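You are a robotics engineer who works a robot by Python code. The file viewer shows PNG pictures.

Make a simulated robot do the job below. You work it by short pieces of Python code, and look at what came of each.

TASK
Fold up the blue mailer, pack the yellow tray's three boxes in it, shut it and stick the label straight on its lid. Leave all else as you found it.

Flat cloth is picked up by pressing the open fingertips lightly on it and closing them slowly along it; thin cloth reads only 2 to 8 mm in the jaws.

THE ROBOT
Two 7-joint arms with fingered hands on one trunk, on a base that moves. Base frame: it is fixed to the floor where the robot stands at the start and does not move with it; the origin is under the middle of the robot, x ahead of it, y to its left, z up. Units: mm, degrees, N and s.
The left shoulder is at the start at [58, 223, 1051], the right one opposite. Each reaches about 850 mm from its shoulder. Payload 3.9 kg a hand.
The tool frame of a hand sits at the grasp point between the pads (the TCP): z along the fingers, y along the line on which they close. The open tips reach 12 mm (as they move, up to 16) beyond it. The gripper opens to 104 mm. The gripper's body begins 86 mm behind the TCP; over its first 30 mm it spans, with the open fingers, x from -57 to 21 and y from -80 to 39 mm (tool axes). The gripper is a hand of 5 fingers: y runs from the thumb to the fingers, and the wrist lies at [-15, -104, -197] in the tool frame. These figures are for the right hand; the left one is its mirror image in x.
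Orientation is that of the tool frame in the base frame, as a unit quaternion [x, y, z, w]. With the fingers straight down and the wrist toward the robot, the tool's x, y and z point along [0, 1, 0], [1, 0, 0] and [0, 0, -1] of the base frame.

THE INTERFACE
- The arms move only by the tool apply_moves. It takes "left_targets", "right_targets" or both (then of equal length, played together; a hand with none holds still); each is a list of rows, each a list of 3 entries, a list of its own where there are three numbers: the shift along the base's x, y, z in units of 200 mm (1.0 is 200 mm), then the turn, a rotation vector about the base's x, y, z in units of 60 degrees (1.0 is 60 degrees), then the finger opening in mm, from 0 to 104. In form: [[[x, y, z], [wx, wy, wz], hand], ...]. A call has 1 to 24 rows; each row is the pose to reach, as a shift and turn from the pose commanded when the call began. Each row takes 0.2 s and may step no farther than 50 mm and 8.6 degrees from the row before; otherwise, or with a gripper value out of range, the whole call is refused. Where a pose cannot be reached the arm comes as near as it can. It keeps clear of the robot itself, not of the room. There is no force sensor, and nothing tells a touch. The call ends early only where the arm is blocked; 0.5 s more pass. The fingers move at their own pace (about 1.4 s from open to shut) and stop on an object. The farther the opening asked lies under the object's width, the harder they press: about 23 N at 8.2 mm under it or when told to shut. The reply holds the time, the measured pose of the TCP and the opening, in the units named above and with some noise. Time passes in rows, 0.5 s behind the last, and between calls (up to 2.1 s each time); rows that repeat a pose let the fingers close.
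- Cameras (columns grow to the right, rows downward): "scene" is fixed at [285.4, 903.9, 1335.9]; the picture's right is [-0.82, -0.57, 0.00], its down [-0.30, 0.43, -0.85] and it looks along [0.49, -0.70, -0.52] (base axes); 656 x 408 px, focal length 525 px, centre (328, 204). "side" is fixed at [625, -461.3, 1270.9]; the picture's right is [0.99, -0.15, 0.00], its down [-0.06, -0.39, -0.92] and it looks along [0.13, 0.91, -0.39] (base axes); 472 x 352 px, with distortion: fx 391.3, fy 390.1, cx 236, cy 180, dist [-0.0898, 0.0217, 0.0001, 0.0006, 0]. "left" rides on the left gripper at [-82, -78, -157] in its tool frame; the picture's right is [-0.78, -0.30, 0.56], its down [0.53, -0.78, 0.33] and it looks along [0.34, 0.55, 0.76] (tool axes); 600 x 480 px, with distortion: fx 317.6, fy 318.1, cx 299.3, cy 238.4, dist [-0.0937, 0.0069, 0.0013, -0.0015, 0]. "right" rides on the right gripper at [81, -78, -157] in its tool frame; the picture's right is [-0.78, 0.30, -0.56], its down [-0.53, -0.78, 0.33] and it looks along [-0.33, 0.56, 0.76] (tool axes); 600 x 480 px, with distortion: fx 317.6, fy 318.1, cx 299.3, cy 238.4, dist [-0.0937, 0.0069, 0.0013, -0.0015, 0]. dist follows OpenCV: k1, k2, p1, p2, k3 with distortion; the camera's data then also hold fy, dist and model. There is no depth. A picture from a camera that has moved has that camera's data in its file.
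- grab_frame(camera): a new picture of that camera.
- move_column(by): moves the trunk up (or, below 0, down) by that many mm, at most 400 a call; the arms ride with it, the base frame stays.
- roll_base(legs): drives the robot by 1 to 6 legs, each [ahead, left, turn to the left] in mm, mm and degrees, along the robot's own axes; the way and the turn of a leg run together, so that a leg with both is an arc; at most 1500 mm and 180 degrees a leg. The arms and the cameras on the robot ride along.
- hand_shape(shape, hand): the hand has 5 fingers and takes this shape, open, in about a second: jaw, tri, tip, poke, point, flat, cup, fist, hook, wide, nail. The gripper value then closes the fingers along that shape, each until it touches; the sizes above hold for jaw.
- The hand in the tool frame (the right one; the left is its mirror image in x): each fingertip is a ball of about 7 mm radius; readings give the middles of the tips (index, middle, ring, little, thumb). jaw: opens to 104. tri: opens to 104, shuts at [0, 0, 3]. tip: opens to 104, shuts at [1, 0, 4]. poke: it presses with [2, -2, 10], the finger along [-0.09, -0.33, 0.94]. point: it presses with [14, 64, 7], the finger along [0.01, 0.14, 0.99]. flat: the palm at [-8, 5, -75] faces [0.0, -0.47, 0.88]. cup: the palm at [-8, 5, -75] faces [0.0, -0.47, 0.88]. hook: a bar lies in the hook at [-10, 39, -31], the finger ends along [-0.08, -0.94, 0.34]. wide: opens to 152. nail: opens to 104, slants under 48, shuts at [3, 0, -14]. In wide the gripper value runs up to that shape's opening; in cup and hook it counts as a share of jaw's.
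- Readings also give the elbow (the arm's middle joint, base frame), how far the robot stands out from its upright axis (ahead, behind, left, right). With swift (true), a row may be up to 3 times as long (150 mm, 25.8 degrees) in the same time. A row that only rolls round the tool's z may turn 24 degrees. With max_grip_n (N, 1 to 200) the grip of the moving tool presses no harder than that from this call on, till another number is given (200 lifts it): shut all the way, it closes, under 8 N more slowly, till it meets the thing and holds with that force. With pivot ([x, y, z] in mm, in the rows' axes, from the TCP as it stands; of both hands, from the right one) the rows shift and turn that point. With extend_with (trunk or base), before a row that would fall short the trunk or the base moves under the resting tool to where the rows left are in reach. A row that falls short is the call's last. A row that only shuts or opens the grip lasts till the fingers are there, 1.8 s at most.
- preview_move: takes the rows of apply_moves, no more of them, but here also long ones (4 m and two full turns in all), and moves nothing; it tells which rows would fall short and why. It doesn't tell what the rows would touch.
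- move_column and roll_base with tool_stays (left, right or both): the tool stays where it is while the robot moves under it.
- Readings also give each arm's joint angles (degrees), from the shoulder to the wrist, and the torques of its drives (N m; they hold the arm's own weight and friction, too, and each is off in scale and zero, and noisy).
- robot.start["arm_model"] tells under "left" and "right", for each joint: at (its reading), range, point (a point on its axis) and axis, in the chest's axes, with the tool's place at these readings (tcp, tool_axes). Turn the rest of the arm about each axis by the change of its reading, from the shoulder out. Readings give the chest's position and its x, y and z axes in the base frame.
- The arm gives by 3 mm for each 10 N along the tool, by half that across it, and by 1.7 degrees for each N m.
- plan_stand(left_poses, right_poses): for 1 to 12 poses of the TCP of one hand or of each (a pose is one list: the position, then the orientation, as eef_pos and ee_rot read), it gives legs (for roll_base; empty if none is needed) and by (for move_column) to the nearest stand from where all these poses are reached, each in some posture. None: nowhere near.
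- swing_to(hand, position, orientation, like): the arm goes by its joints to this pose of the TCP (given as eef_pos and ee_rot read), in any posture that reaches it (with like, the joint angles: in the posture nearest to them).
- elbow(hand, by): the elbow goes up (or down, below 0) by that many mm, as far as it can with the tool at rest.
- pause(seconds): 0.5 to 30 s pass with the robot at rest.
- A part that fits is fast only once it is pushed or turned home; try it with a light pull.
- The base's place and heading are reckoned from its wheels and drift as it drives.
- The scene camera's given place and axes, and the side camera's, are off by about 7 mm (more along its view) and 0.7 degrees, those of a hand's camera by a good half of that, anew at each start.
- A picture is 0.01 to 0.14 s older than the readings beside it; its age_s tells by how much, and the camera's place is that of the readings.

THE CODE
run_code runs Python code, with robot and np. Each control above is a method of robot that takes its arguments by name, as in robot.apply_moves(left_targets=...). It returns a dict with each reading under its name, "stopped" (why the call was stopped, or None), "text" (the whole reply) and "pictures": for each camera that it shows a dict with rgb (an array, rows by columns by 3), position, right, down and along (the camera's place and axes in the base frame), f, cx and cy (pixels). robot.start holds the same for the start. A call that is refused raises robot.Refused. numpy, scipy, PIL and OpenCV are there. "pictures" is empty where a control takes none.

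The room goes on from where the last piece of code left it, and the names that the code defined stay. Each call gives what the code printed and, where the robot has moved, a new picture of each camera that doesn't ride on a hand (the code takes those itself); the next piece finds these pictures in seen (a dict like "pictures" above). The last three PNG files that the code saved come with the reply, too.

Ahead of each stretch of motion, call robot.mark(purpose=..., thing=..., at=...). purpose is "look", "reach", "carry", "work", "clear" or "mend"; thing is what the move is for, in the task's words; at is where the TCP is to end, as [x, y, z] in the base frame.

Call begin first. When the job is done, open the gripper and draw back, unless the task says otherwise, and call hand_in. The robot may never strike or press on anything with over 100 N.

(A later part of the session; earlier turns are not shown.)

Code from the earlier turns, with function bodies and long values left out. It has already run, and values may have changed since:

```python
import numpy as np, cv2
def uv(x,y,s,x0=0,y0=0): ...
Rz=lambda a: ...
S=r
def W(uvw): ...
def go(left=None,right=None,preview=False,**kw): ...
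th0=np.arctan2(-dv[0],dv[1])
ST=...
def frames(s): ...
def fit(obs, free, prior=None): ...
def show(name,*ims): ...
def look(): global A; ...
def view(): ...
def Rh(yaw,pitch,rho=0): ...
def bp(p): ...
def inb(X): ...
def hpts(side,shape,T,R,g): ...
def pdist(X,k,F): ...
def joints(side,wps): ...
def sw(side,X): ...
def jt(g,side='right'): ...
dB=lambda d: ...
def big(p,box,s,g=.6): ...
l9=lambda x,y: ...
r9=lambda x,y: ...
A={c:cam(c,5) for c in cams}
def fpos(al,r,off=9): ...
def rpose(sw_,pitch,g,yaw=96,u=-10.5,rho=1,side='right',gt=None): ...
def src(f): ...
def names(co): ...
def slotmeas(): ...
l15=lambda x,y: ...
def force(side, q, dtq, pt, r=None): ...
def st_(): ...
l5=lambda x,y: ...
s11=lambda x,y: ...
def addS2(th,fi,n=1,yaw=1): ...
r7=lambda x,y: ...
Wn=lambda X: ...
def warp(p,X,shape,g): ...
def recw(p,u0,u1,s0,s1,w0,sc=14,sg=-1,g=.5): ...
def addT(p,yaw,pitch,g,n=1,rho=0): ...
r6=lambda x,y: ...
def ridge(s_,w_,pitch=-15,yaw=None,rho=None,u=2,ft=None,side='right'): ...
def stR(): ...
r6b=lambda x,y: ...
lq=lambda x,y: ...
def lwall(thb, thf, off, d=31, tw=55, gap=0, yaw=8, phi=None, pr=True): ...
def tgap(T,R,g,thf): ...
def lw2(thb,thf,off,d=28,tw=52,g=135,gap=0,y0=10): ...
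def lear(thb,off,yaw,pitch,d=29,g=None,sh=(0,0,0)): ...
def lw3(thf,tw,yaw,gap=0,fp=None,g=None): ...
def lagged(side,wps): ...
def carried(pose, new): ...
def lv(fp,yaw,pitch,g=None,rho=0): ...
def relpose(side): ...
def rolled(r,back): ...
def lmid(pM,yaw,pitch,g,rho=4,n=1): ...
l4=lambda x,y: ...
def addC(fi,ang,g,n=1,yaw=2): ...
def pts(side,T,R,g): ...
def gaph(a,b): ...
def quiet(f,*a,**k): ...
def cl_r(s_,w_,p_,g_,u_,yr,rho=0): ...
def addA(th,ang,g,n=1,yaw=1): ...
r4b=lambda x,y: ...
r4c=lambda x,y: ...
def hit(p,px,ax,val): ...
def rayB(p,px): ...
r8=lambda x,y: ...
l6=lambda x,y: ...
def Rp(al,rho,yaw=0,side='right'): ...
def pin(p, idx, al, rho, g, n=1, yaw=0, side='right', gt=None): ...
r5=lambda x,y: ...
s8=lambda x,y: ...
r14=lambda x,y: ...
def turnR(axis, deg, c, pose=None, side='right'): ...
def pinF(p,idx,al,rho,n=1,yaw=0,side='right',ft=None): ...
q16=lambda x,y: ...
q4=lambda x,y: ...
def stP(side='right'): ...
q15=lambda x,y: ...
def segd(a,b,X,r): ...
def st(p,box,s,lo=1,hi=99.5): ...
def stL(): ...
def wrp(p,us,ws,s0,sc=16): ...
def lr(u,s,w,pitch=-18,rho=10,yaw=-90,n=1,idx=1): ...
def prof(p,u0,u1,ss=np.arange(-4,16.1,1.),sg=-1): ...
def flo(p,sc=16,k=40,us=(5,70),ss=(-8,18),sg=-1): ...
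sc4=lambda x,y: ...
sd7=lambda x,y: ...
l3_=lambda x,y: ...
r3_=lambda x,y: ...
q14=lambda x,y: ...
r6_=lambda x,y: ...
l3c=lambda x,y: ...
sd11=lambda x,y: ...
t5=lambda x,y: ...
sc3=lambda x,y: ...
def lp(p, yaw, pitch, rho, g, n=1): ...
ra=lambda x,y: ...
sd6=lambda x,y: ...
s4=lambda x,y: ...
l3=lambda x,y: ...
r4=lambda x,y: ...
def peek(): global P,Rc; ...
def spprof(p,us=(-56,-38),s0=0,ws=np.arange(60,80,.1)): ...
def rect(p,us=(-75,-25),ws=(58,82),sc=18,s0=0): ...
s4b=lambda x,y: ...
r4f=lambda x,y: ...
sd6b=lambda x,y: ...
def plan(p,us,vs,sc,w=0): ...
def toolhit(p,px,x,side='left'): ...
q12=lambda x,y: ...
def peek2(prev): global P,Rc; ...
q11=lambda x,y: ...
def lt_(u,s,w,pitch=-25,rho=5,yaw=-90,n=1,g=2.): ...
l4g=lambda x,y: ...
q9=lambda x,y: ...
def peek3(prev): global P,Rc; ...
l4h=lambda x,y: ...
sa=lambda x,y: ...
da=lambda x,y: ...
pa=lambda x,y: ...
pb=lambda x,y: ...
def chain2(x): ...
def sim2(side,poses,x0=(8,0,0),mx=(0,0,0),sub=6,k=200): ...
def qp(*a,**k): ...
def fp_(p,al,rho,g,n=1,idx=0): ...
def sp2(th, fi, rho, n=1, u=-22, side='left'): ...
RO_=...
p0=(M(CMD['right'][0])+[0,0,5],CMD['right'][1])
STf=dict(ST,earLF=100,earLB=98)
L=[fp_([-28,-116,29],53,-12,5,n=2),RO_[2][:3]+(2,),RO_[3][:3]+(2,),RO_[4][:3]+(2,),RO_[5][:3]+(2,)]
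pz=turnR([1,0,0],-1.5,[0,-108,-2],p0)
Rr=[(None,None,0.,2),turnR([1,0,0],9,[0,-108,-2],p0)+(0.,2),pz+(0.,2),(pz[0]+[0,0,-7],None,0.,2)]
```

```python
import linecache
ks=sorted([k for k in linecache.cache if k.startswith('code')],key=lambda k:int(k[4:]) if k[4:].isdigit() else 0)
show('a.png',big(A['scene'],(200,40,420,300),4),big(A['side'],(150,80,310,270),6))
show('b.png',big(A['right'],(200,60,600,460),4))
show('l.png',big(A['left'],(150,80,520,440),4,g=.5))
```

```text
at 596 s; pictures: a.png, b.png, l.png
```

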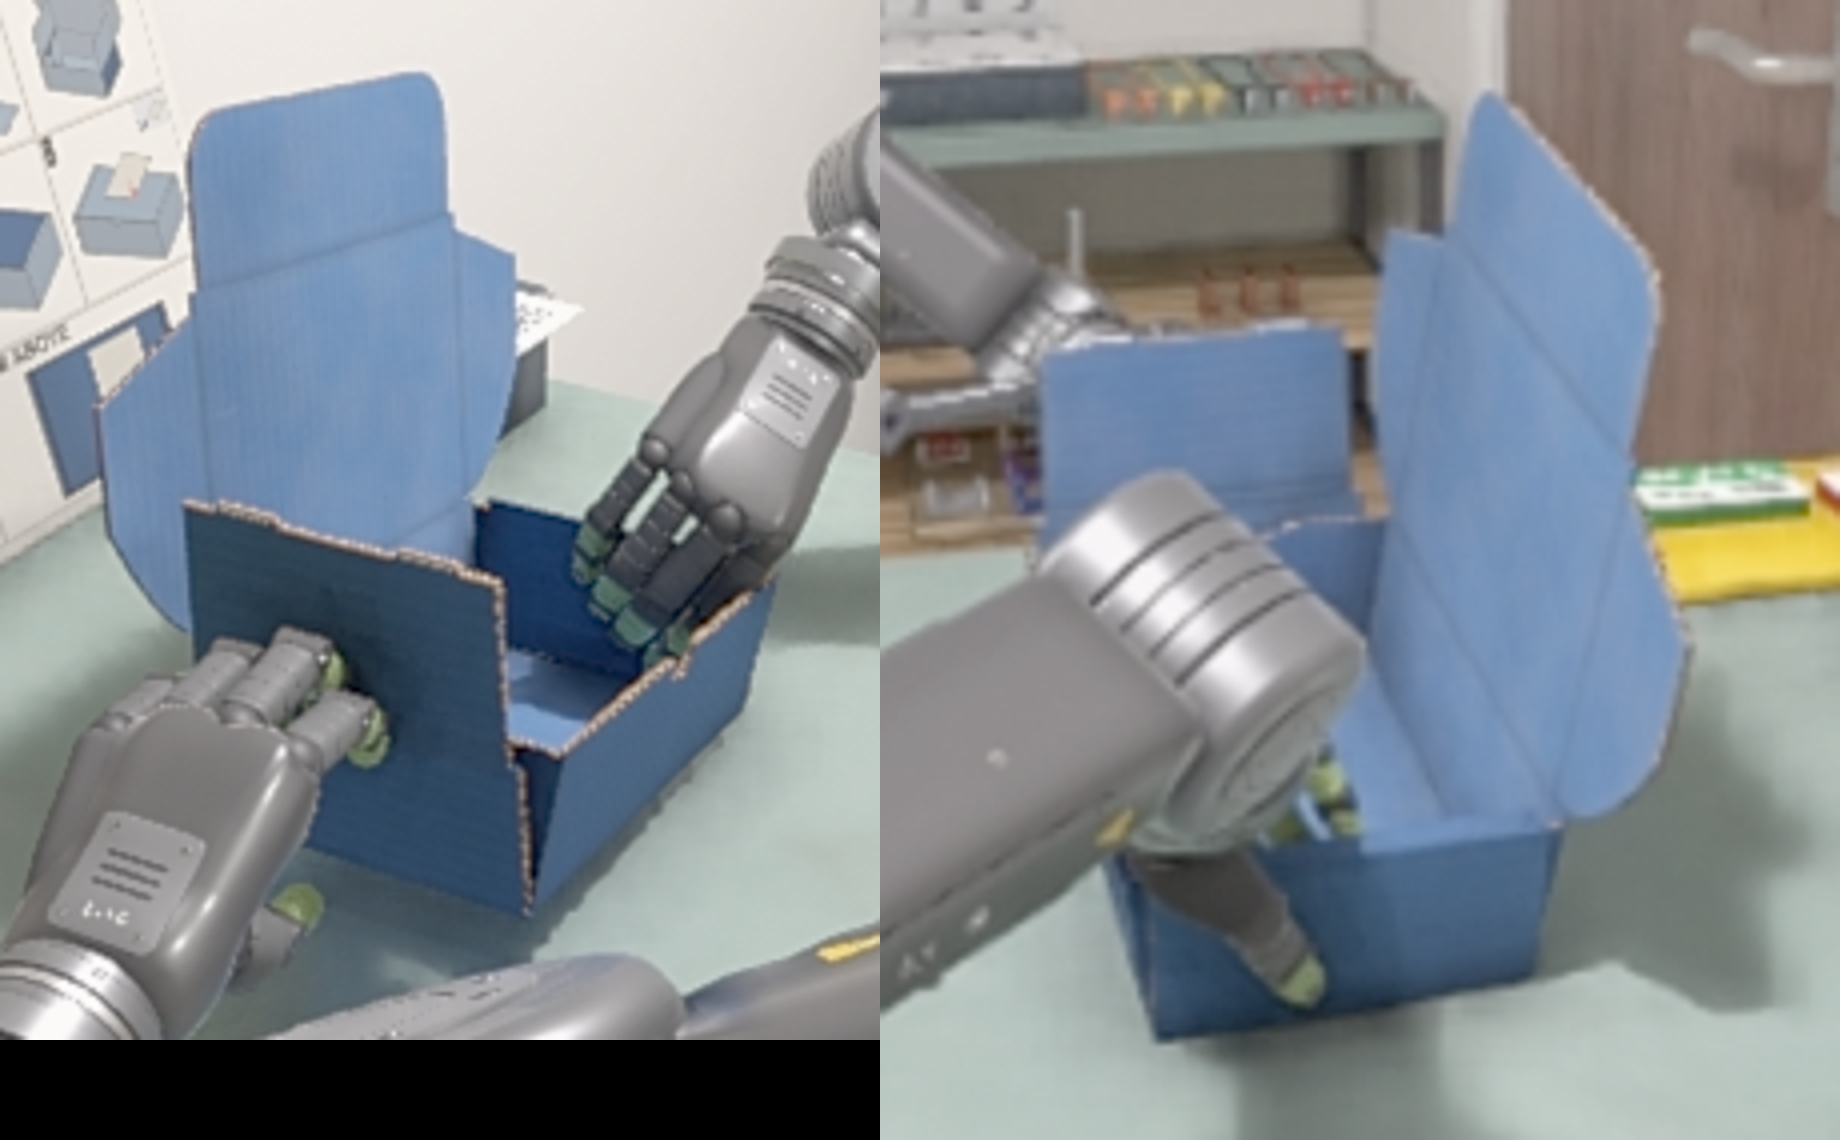

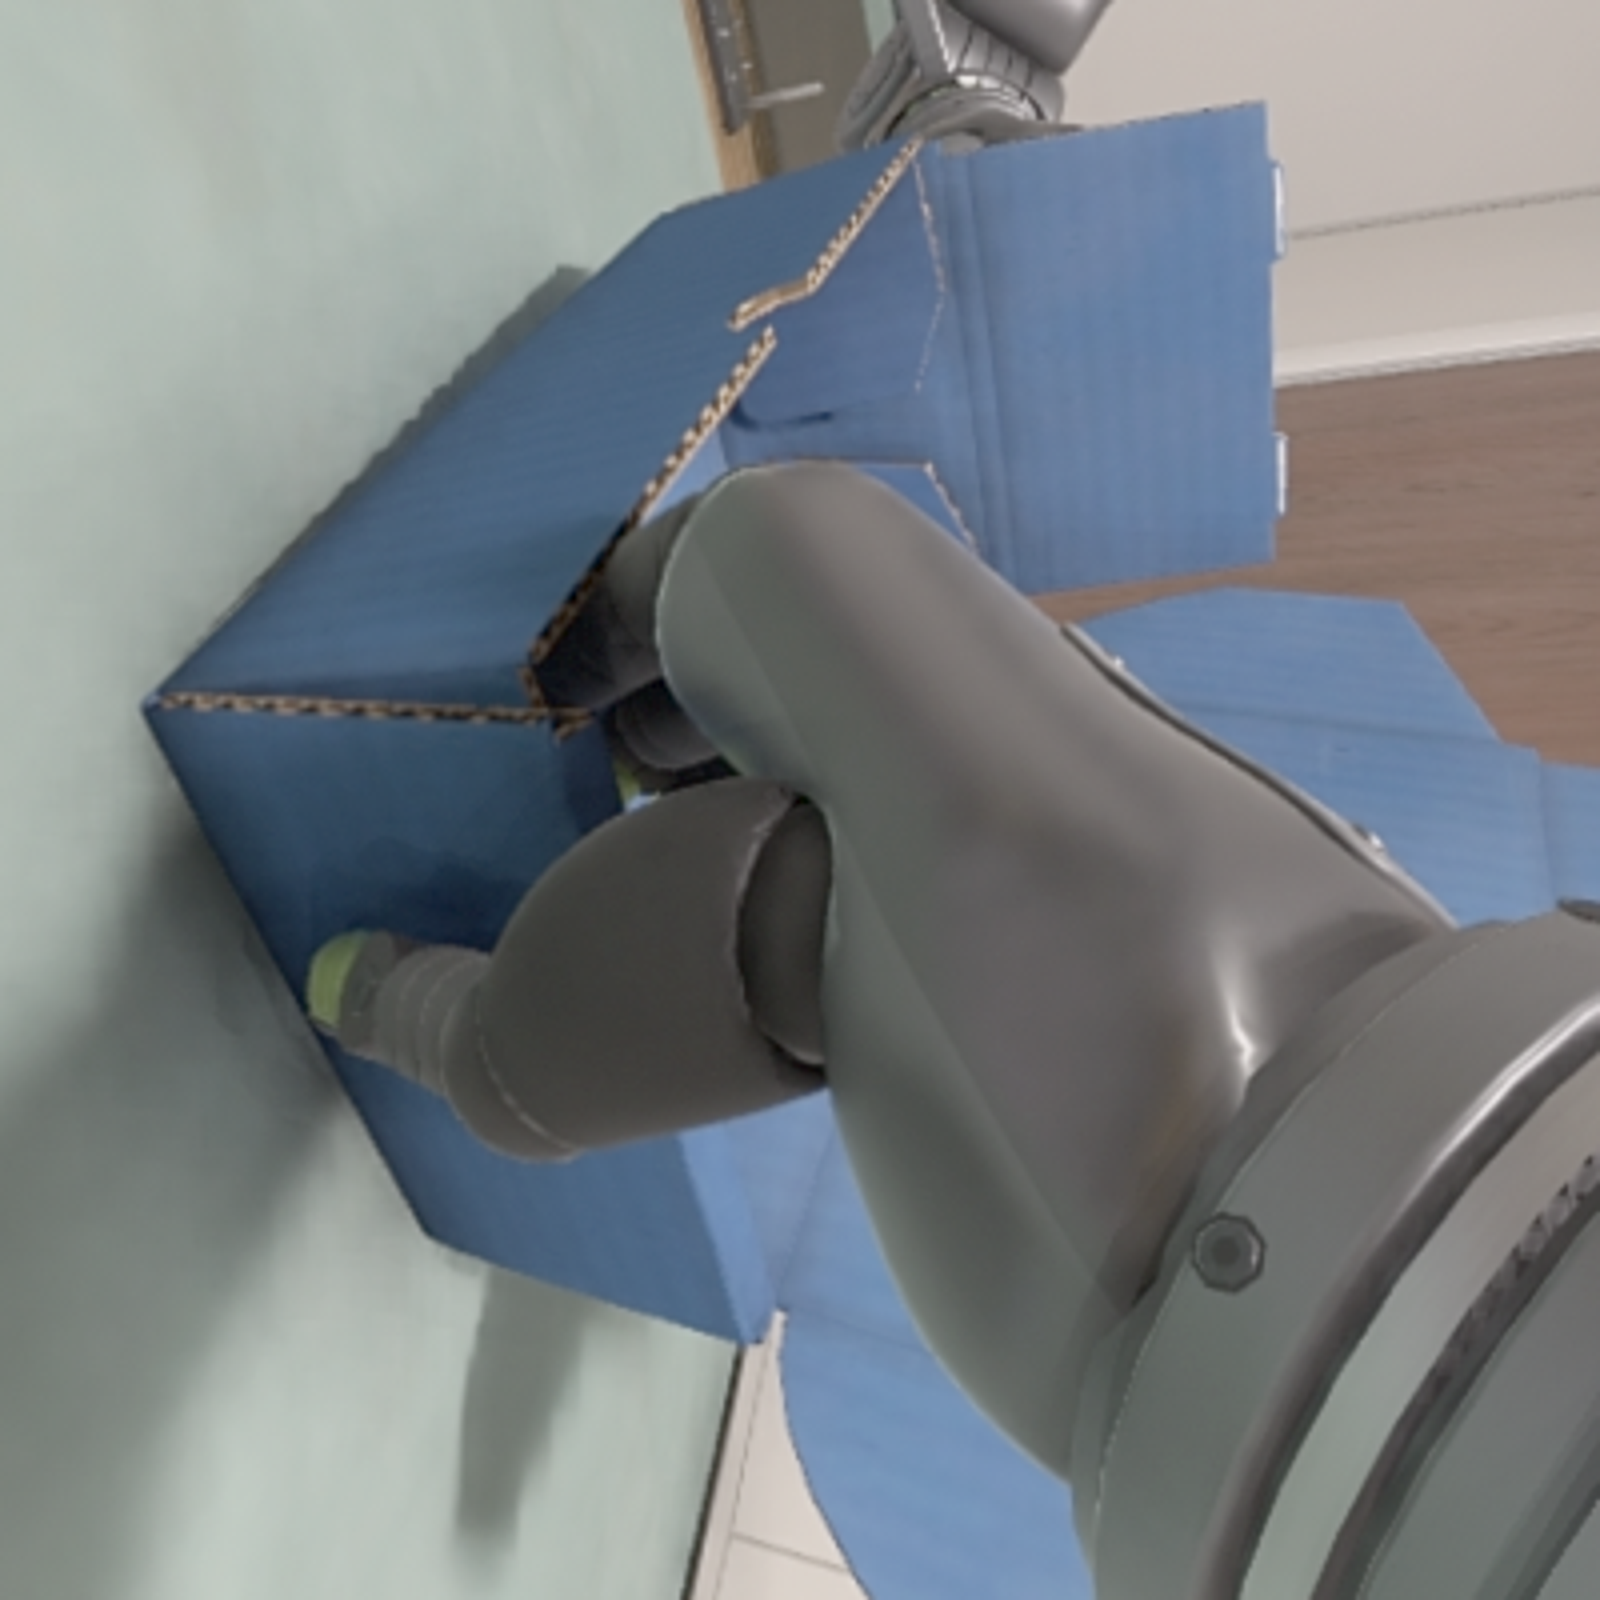

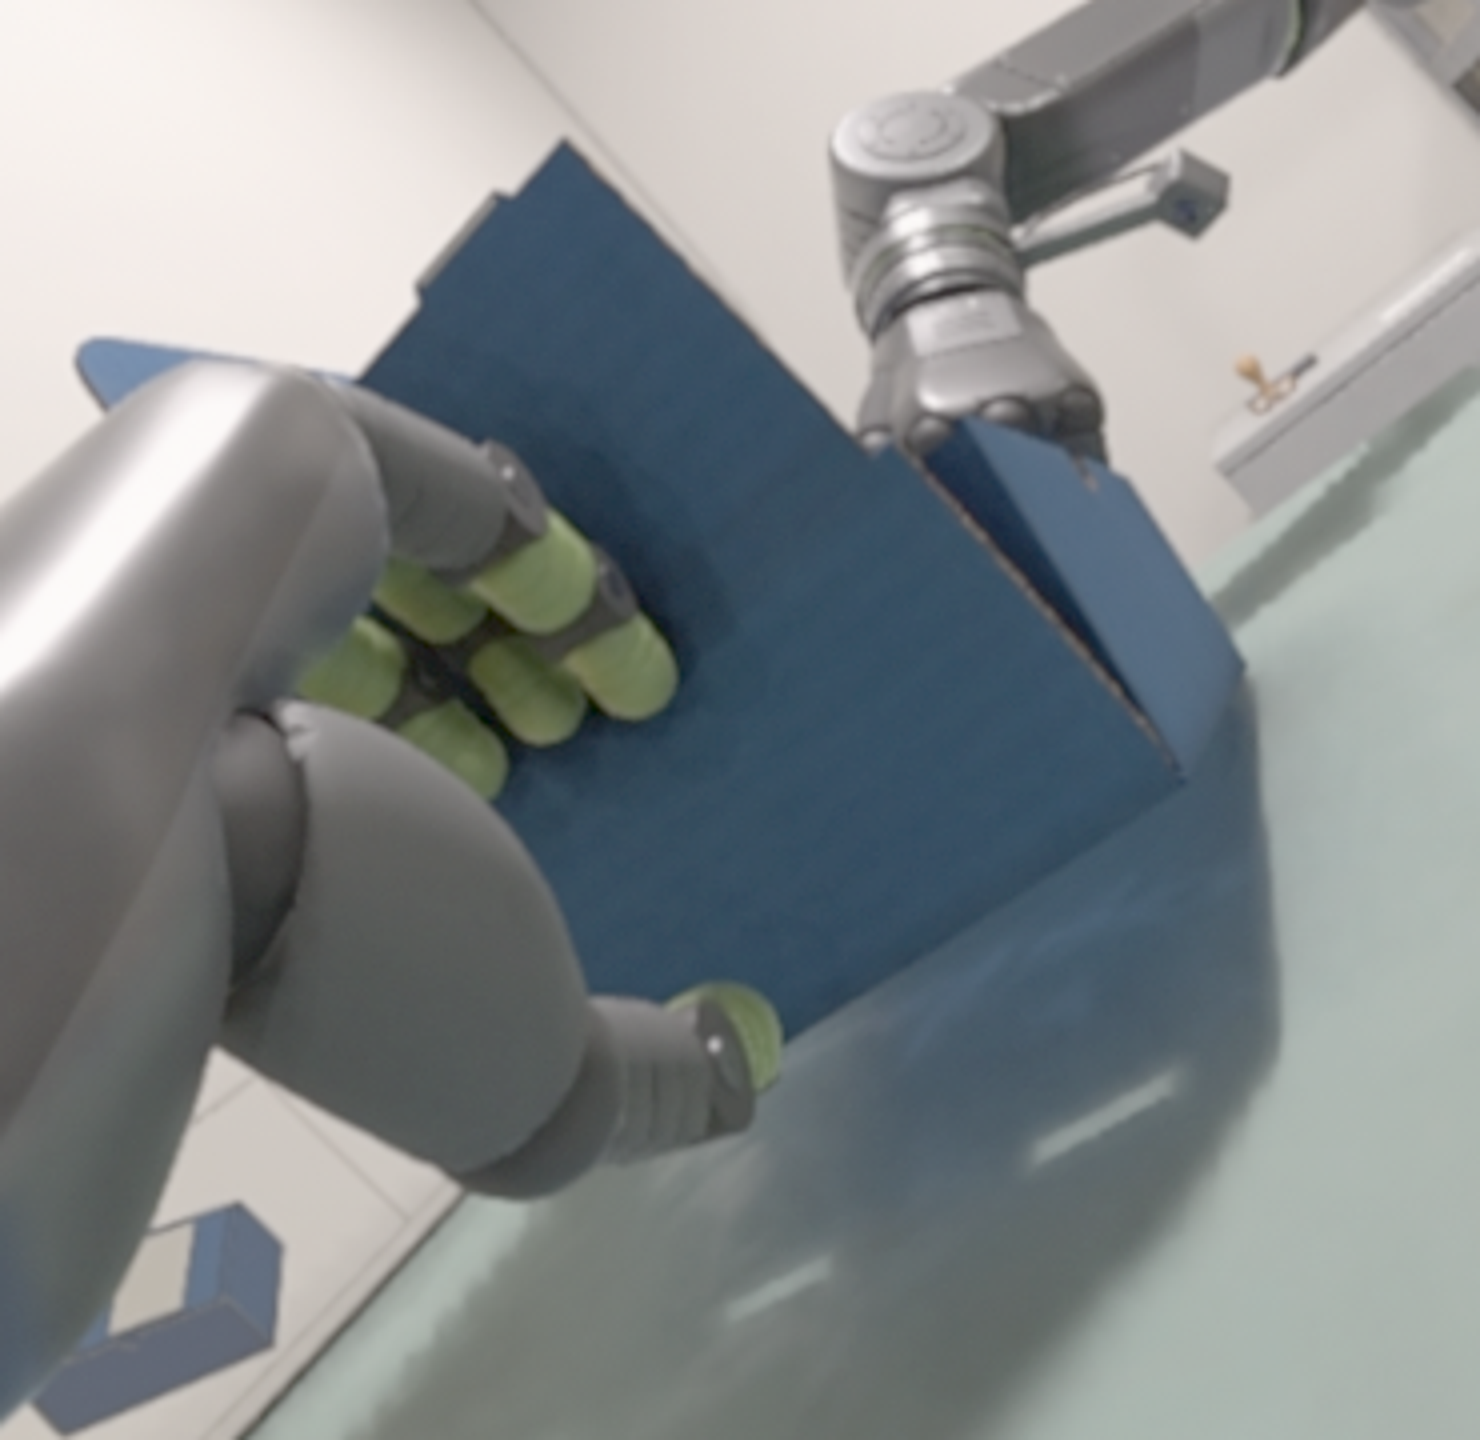

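```python
sc=lambda x,y:uv(x,y,4,200,40); sd=lambda x,y:uv(x-880,y,6,150,80); rc=lambda x,y:uv(x,y,4,200,60); lc=lambda x,y:uv(x,y,4,150,80)
ST.update(roll=8,w=15,outL=70,spL=10,inL=10)
obs=[(A['scene'],sc(186,503),'inL',(60,248)),(A['scene'],sc(503,578),'inL',(-60,248)),(A['scene'],sc(527,912),'base',(-68,107,-2)),(A['scene'],sc(557,752),'front',(-134,104.5)),
(A['scene'],sc(97,405),'dustL',(236,155.3)),(A['scene'],sc(515,255),'dustR',(236,-155.3)),(A['scene'],sc(521,768),'outL',(-68,176)),
(A['side'],sd(1043,352),'inL',(-60,248)),(A['side'],sd(1340,327),'inL',(60,248)),(A['side'],sd(1157,1040),'outR',(-68,-107,-2)),(A['side'],sd(1535,975),'outR',(68,-107,-2)),(A['side'],sd(1392,232),'dustL',(236,155.3)),
(A['right'],rc(1265,100),'inL',(-60,248)),(A['right'],rc(1273,558),'inL',(60,248)),(A['right'],rc(145,708),'outR',(-68,-107,-2)),(A['right'],rc(425,1235),'outR',(68,-107,-2)),(A['right'],rc(920,140),'front',(-134,104.5)),(A['right'],rc(1400,602),'dustL',(236,155.3)),
(A['left'],lc(565,140),'inL',(-60,248)),(A['left'],lc(1185,780),'base',(-68,107,-2)),(A['left'],lc(893,447),'outL',(-68,176,-1))]
fit(obs,['u','v','w','yaw','roll','tilt','outL','spL','inL','front','back']); view()
stP(); stP('left')
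```

```text
{'u': 34.2, 'v': -11.3, 'w': 16.2, 'yaw': 2.7, 'roll': 10.1, 'tilt': 0.4, 'outL': 74.8, 'spL': -37.6, 'inL': 45.1, 'front': 84.3, 'back': 85.4} res [[-0.6, 0.2], [-2.3, 1.8], [-0.7, 2.6], [1.1, 0.6], [0.5, 1.2], [0.3, 2.1], [-0.8, 0.1], [0.4, -0.1], [0.5, -0.6], [-0.2, 0.7], [0.5, 0.8], [-0.0, -0.4], [0.3, 2.7], [0.4, 1.3], [0.0, -0.1], [2.5, 1.1], [-0.1, 0.8], [0.7, 1.0], [1.0, -1.4], [2.4, 0.1], [-0.4, -4.7]]
[[-31.5, 6.7, 21.0], [-16.6, 7.4, 31.2], [-4.7, 9.4, 41.6], [3.3, 16.6, 58.8], [-22.1, -11.1, 27.8]] [[6.0, 10.4, 4.6], [-11.4, 6.0, 2.3], [-26.7, 3.6, -1.5], [-43.1, 6.2, -13.2], [0.0, -9.9, 2.8]]
F (array([ 0.1, -0.1, 13.2]), array([-0.2, -0.3,  0.5, -0.1, -0.1, -0.3, -0.6]))
[[-14.6, -25.9, 63.4], [1.6, -28.2, 70.5], [18.1, -33.8, 69.0], [29.8, -46.4, 77.2], [-5.4, -50.6, 8.9]] [[-5.8, 29.9, 4.7], [11.1, 35.2, 2.5], [28.0, 31.3, 0.4], [41.9, 34.0, -12.3], [2.1, -30.1, 3.0]]
F (array([-6.8,  3.1, -1.6]), array([ 1.7, -2.1, -2. , -3.3, -0.5,  1. , -0.2]))
at 596 s; pictures: a.png, b.png
```

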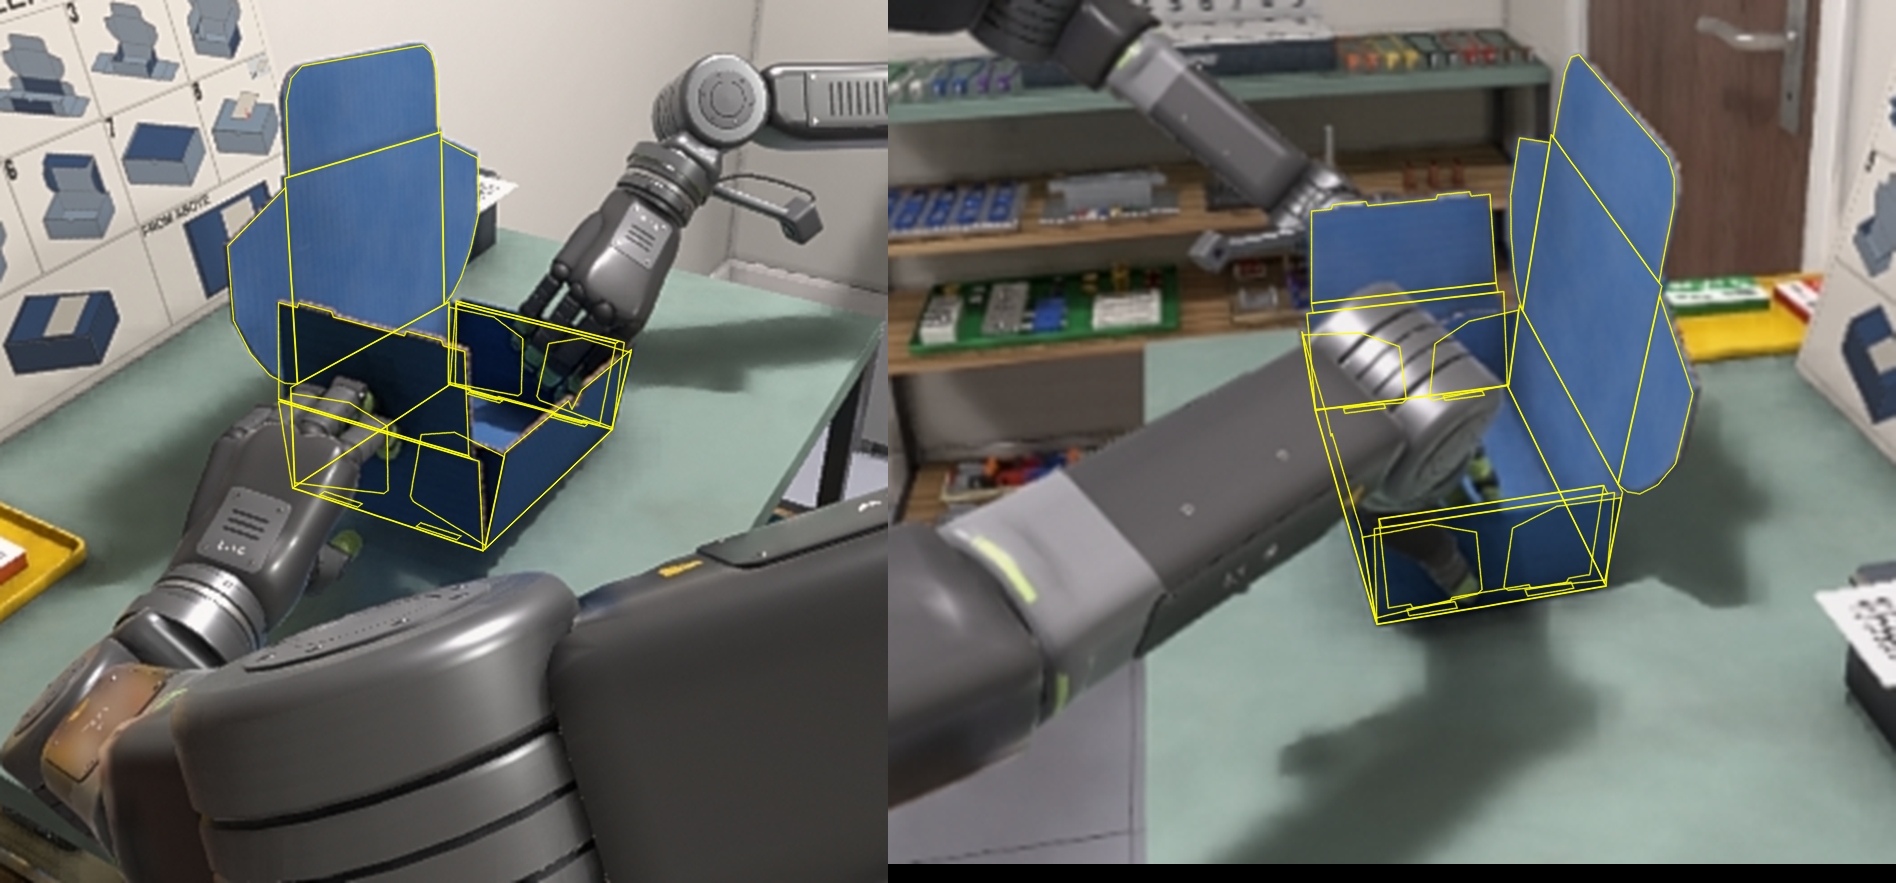

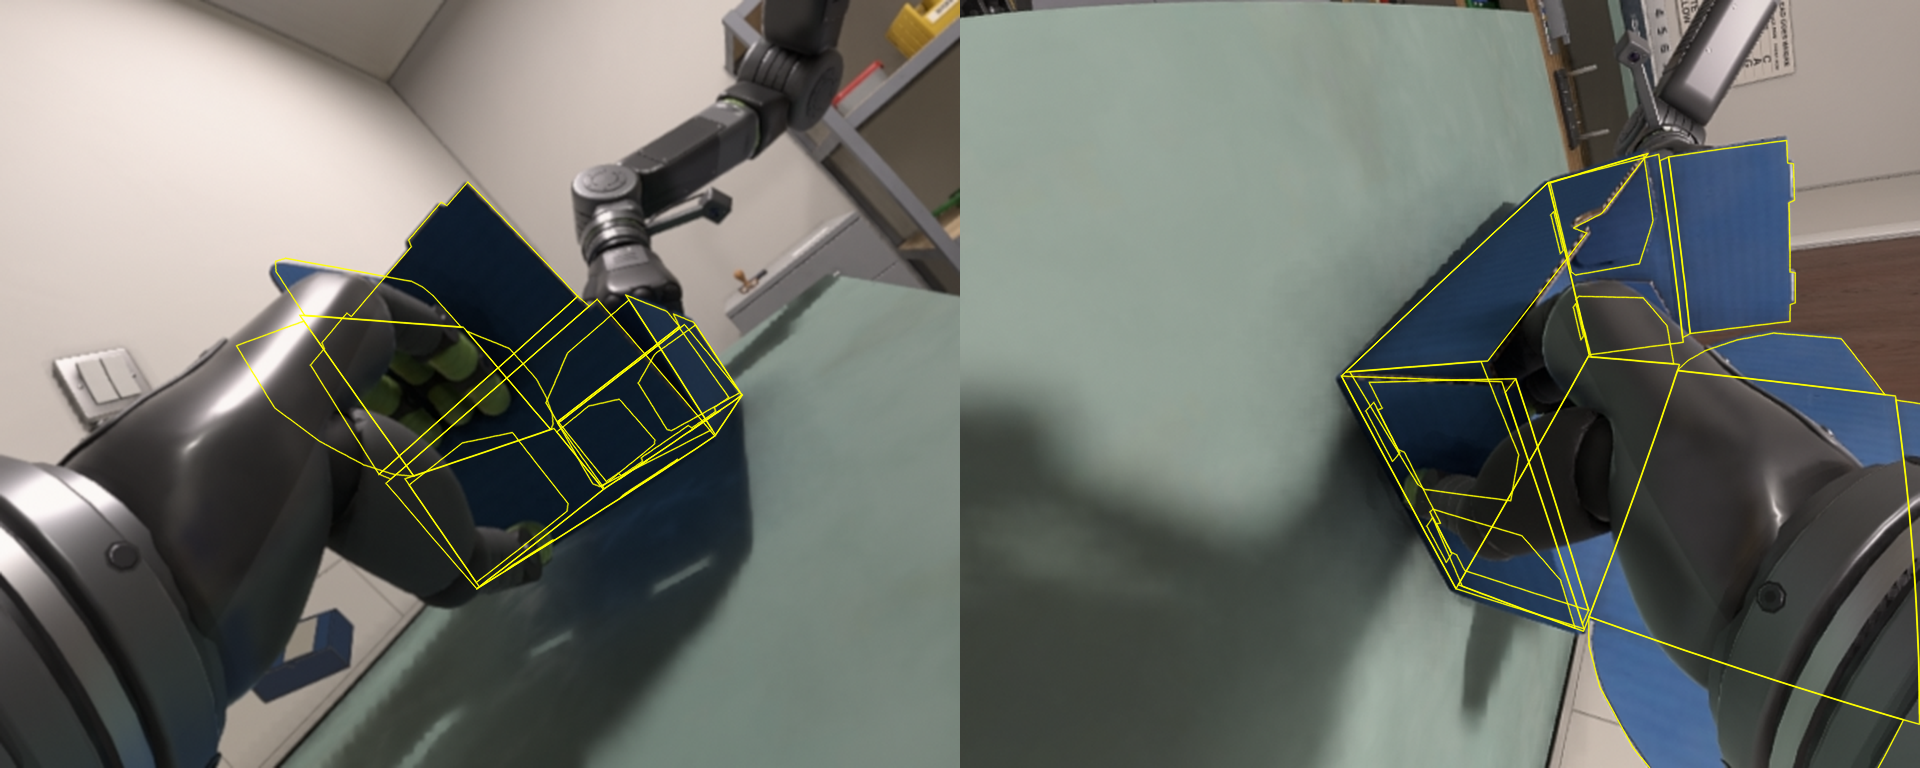

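```python
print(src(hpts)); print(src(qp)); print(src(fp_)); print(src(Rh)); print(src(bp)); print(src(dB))
STt=dict(ST)
for a in (0,-6,-12,-18):
    T,R=turnR([1,0,0],a,[0,-108,20])
    X,r_,n_=hpts('right','jaw',T,R,8)
    F=frames(ST); print(a,{k:(round(float((pdist(X,k,F)-r_).min()),1),str(n_[(pdist(X,k,F)-r_).argmin()])) for k in('spR','outR','inR','front','back','lid','dustR')})
print(S['right_joint angles'],S['left_joint angles'])
```

```text
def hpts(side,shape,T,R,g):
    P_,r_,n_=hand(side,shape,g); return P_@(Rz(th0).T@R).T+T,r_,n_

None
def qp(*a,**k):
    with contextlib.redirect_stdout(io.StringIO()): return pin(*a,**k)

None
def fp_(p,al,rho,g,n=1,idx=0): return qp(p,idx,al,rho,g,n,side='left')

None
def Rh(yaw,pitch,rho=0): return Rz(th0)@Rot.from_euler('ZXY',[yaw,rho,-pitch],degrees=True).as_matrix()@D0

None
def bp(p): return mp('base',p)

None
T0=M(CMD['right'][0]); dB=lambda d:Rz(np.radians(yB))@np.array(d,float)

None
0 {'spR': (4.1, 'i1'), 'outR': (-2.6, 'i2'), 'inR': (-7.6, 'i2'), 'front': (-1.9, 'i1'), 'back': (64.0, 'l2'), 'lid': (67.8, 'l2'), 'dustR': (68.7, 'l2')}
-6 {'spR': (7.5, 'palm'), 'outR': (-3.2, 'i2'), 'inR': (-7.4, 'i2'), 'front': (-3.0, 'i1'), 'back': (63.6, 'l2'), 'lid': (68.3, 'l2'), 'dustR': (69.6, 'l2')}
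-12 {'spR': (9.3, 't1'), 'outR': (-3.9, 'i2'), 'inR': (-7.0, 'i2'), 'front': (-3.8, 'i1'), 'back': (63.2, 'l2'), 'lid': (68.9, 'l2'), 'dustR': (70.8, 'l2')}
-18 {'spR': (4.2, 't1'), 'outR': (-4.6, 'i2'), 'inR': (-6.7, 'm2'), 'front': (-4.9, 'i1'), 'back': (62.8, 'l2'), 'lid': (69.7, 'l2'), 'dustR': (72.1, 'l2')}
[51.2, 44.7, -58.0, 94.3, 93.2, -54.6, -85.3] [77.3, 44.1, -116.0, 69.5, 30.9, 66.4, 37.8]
at 596 s; pictures: none, as the robot has not moved
```

```python
yB=ST['yaw']
Rr=[turnR([1,0,0],-7,[0,-108,-2])+(0.,2),turnR([1,0,0],-13,[0,-108,-2])+(0.,2)]
joints('right',Rr); go(right=Rr,preview=True)
print([ (j['range']) for j in robot.start['arm_model']['right']['joints']] if 'joints' in robot.start['arm_model']['right'] else robot.start['arm_model']['right'].keys())
```

```text
0 [50, 42, -56, 94, 86, -58, -83] 0.0 [-271. -430.  188.]
1 [52, 42, -58, 95, 83, -60, -79] 0.0 [-263. -427.  193.]
2 [54, 41, -61, 96, 80, -61, -76] 0.0 [-255. -425.  201.]
3 [57, 41, -64, 96, 78, -62, -73] 0.0 [-248. -422.  208.]
4 rows: every row is in reach
right fingertips at the last pose, as now bent (base frame): [[684.0, 212.0, 833.0], [699.0, 216.0, 843.0], [710.0, 219.0, 853.0], [716.0, 229.0, 870.0], [695.0, 196.0, 840.0]]
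dict_keys(['at', 'range', 'point', 'axis', 'slides', 'tcp', 'tool_axes'])
at 596 s; pictures: scene, side
```

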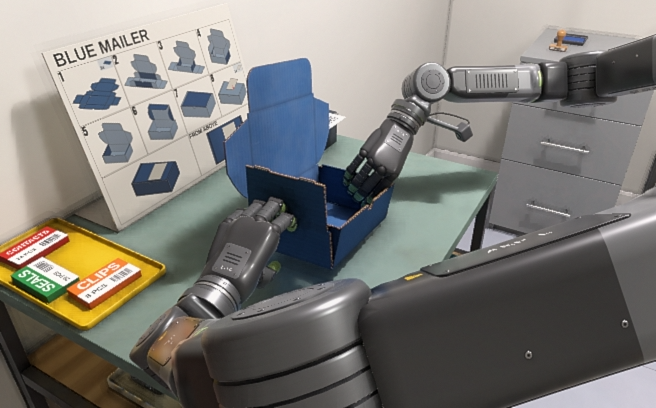

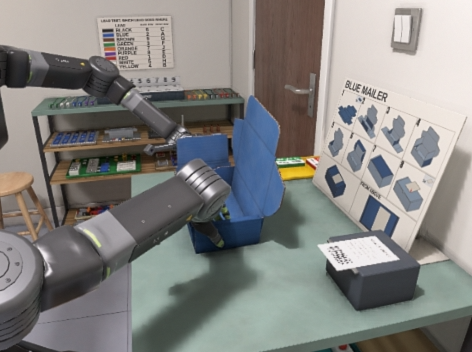

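```python
robot.mark(purpose='work',thing='blue mailer: lay the box flat against the left fingers',at=[float(x) for x in W(Rr[-1][0])])
go(right=Rr); ST.update(roll=0,w=0,tilt=0,v=-9.5,outL=65,spL=20,inL=20); look(); stP(); stP('left')
```

```text
left tcp [ 18.73 128.25  78.51] err [-0.43  2.44  2.22] 0.6deg g 47.2 q [  77.   44. -116.   69.   31.   66.   38.] tq [17.47, 1.16, 6.53, 0.53, 0.92, 1.14, -0.12]
   tips [[13.4, 106.8, 101.4], [30.3, 110.5, 104.7], [45.9, 116.0, 108.1], [57.0, 127.4, 118.4], [21.7, 141.9, 51.6]]
right tcp [  14.47 -118.98   24.91] err [0.77 1.28 6.17] 1.3deg g 2.5 q [ 58.  41. -64.  97.  80. -62. -73.] tq [7.49, 3.0, 0.34, 2.05, -0.37, -0.46, -0.14]
   tips [[8.5, -111.4, 16.5], [23.1, -110.5, 25.0], [35.4, -107.1, 38.1], [42.5, -98.1, 54.0], [18.7, -128.3, 24.1]]
  >> right joints allow a turn about the tool's z of: [150.0, -180.0]
[[-30.5, 6.4, 17.5], [-15.8, 6.7, 26.0], [-3.4, 9.4, 39.1], [4.2, 18.1, 55.0], [-21.0, -11.0, 25.1]] [[6.0, 10.4, 4.6], [-10.2, 5.4, 3.8], [-27.2, 2.6, -2.3], [-43.1, 6.2, -13.2], [0.0, -9.9, 2.8]]
F (array([-2.6, -3.2, 15.6]), array([ 0.9, -0.9, -0.4, -0.3, -0.2, -0.6, -0.4]))
[[-15.3, -10.2, 102.4], [1.7, -13.1, 105.7], [17.6, -17.8, 109.1], [29.2, -28.7, 119.4], [-5.4, -44.8, 52.6]] [[-6.1, 30.8, 5.1], [11.4, 31.5, 3.6], [28.0, 31.3, 0.4], [41.9, 34.0, -12.3], [2.1, -30.1, 3.0]]
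F (array([-7.1,  3.8, -1.2]), array([ 1.6, -2. , -2. , -3.2, -0.5,  0.9, -0.1]))
at 597 s; pictures: scene, side, a.png, b.png
```

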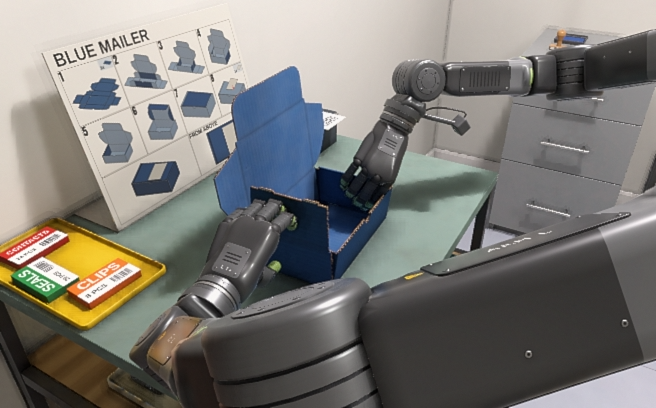

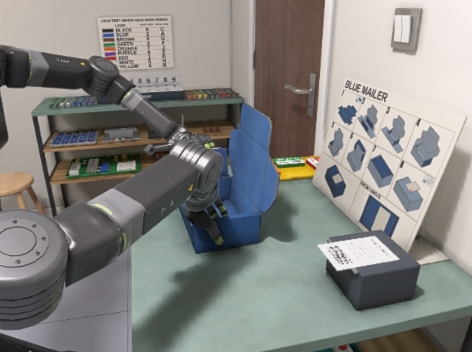

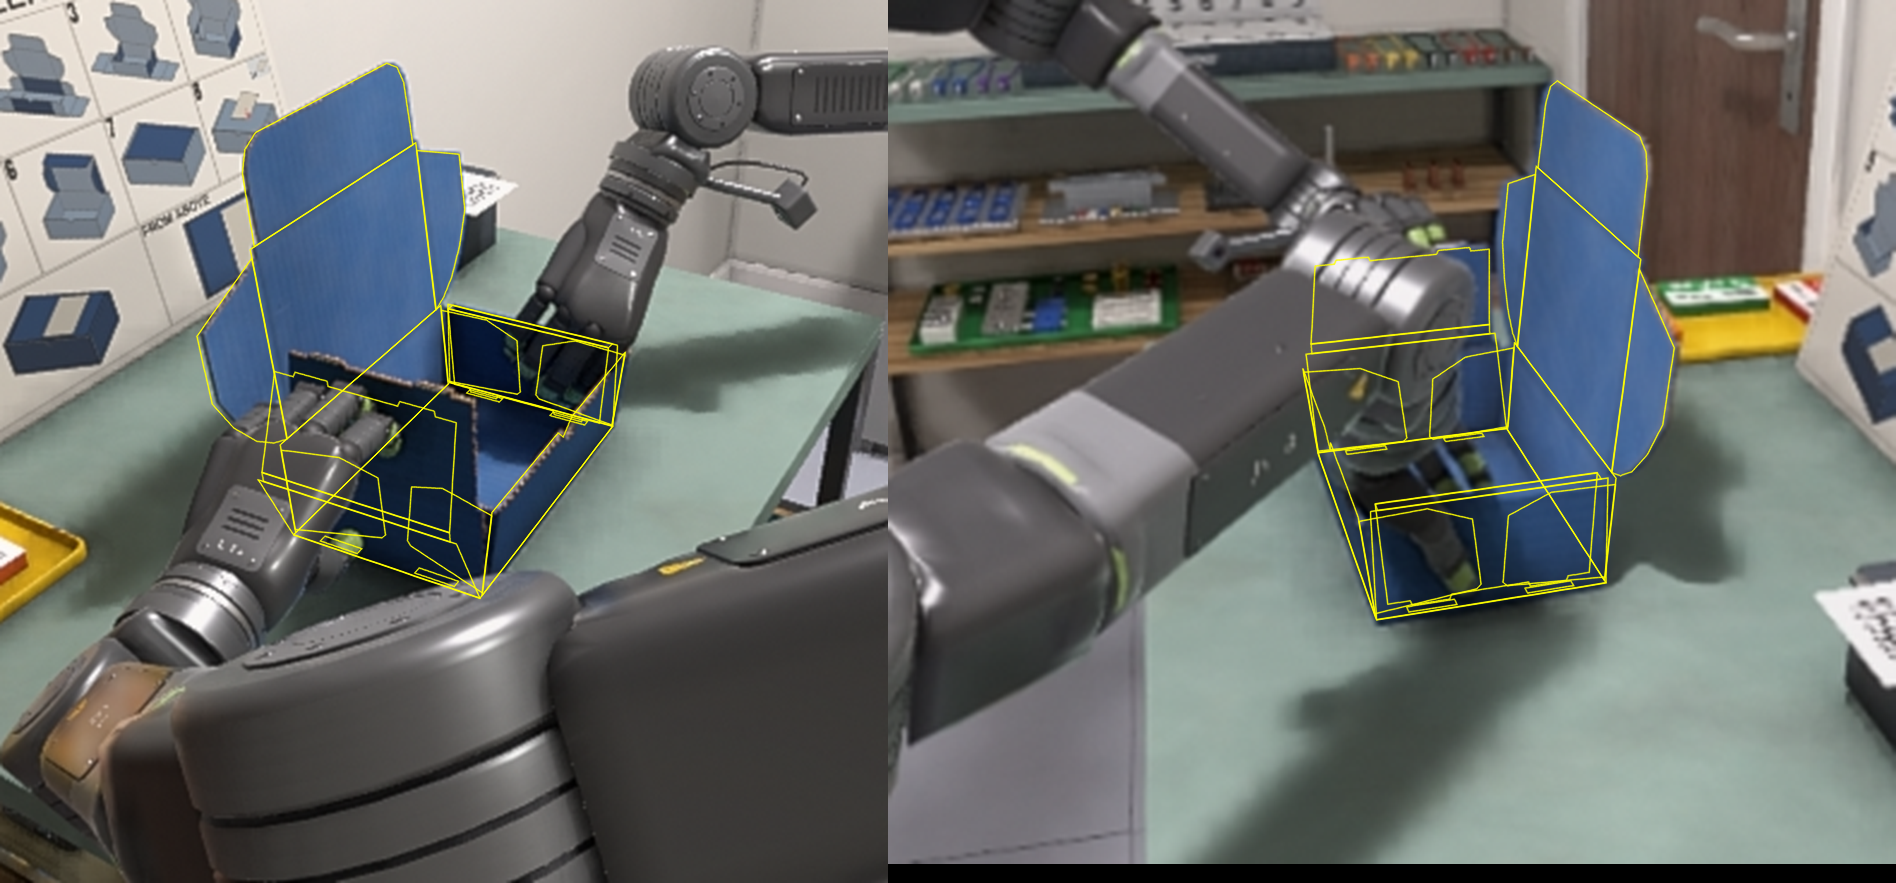

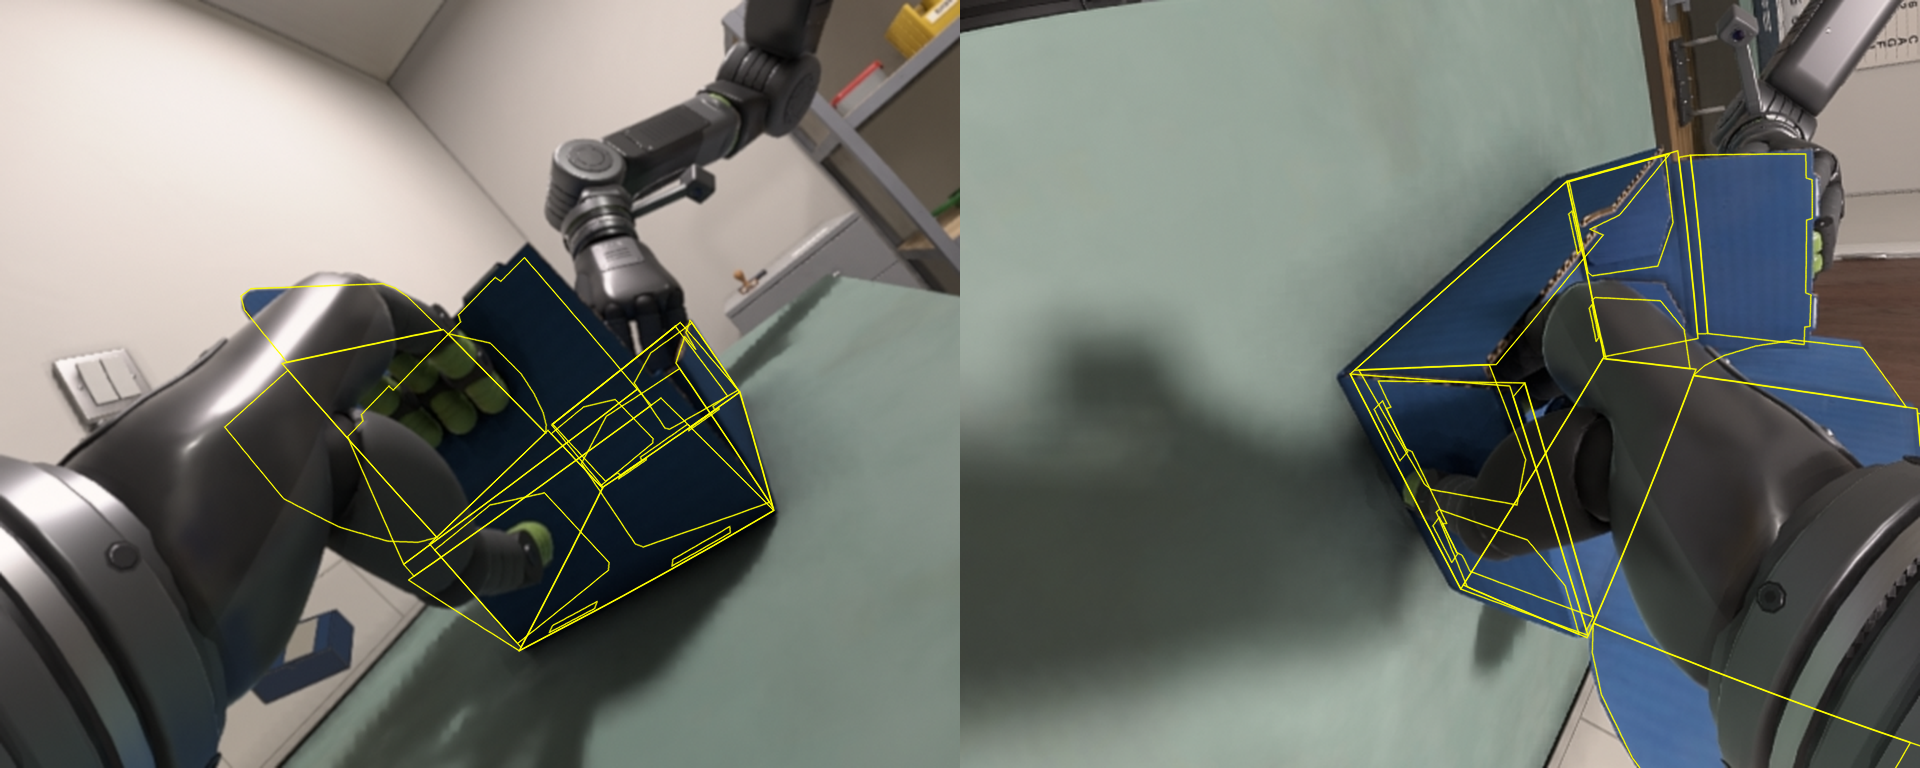

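```python
a1=lambda x,y:uv(x,y,2.4,130,40); a2=lambda x,y:uv(x-888,y,3.6,60,80); b1=lambda x,y:uv(x,y,1.6); b2=lambda x,y:uv(x-960,y,1.6)
obs=[(A['scene'],a1(289,353),'inL',(60,248)),(A['scene'],a1(476,400),'inL',(-60,248)),(A['scene'],a1(492,512),'front',(-134,104.5)),(A['scene'],a1(198,336),'dustL',(236,155.3)),(A['scene'],a1(461,153),'dustR',(236,-155.3)),
(A['side'],a2(1375,624),'outR',(-68,-107,-2)),(A['side'],a2(1607,583),'outR',(68,-107,-2)),(A['side'],a2(1490,247),'inL',(60,248)),
(A['right'],b2(1338,376),'outR',(-68,-107,-2)),(A['right'],b2(1458,592),'outR',(68,-107,-2)),(A['right'],b2(1812,152),'inL',(-60,248)),(A['right'],b2(1662,150),'front',(-134,104.5)),
(A['left'],b1(527,243),'inL',(-60,248)),(A['left'],b1(774,510),'base',(-68,107,-2))]
ST.update(outL=78,spL=8,inL=8)
fit(obs,['u','v','yaw','outL','inL','front','back']); yB=ST['yaw']; view()
show('l.png',big(A['left'],(200,120,520,440),4,g=.45))
for r in RO_[5:]:
    S0=dict(ST); ST.update(STf); X=r[0]+jt(r[2],'left')@(Rz(th0).T@r[1]).T; print(np.c_[inb(X)[:,0],sw('left',X)].round().tolist(),round(r[2],1)); ST.update(S0)
stP('left')
```

```text
{'u': 32.5, 'v': -11.4, 'yaw': 2.8, 'outL': 78.1, 'inL': 15.4, 'front': 84.0, 'back': 84.9} res [[-0.1, 0.0], [-2.6, 1.1], [1.9, -0.3], [0.5, -0.4], [-0.5, 0.1], [-0.1, -0.2], [-0.6, 0.8], [0.2, -0.1], [2.1, 0.1], [-1.5, 0.4], [3.1, 2.1], [3.6, 0.3], [1.0, 0.6], [4.0, -0.4]]
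[[-28.0, -18.0, 101.0], [-11.0, -21.0, 103.0], [4.0, -26.0, 107.0], [16.0, -42.0, 116.0], [-22.0, -52.0, 49.0]] 47.1
[[-28.0, 11.0, 100.0], [-11.0, 9.0, 102.0], [4.0, 3.0, 107.0], [16.0, -11.0, 118.0], [-22.0, -27.0, 53.0]] 45.4
[[-28.0, 30.0, 91.0], [-11.0, 28.0, 93.0], [4.0, 23.0, 99.0], [16.0, 11.0, 112.0], [-22.0, -12.0, 53.0]] 41.6
[[-28.0, 37.0, 76.0], [-11.0, 35.0, 79.0], [4.0, 32.0, 86.0], [15.0, 23.0, 102.0], [-22.0, -9.0, 51.0]] 37.3
[[-27.0, 35.0, 59.0], [-11.0, 33.0, 63.0], [3.0, 32.0, 72.0], [14.0, 26.0, 89.0], [-22.0, -9.0, 47.0]] 30.5
[[-27.0, 28.0, 46.0], [-11.0, 27.0, 52.0], [2.0, 26.0, 61.0], [12.0, 24.0, 79.0], [-22.0, -9.0, 42.0]] 22.1
[[-27.0, 20.0, 38.0], [-12.0, 19.0, 45.0], [1.0, 18.0, 56.0], [9.0, 17.0, 74.0], [-22.0, -9.0, 37.0]] 13.8
[[-27.0, 15.0, 33.0], [-12.0, 14.0, 42.0], [-0.0, 13.0, 53.0], [6.0, 11.0, 72.0], [-22.0, -8.0, 33.0]] 8.2
[[-13.4, -12.0, 102.4], [3.6, -14.9, 105.7], [19.5, -19.6, 109.1], [31.2, -30.5, 119.4], [-3.4, -46.6, 52.6]] [[-6.1, 30.8, 5.1], [11.4, 31.5, 3.6], [28.0, 31.3, 0.4], [41.9, 34.0, -12.3], [2.1, -30.1, 3.0]]
F (array([-7.1,  3.8, -1.2]), array([ 1.6, -2. , -2. , -3.2, -0.5,  0.9, -0.1]))
at 597 s; pictures: a.png, b.png, l.png
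```

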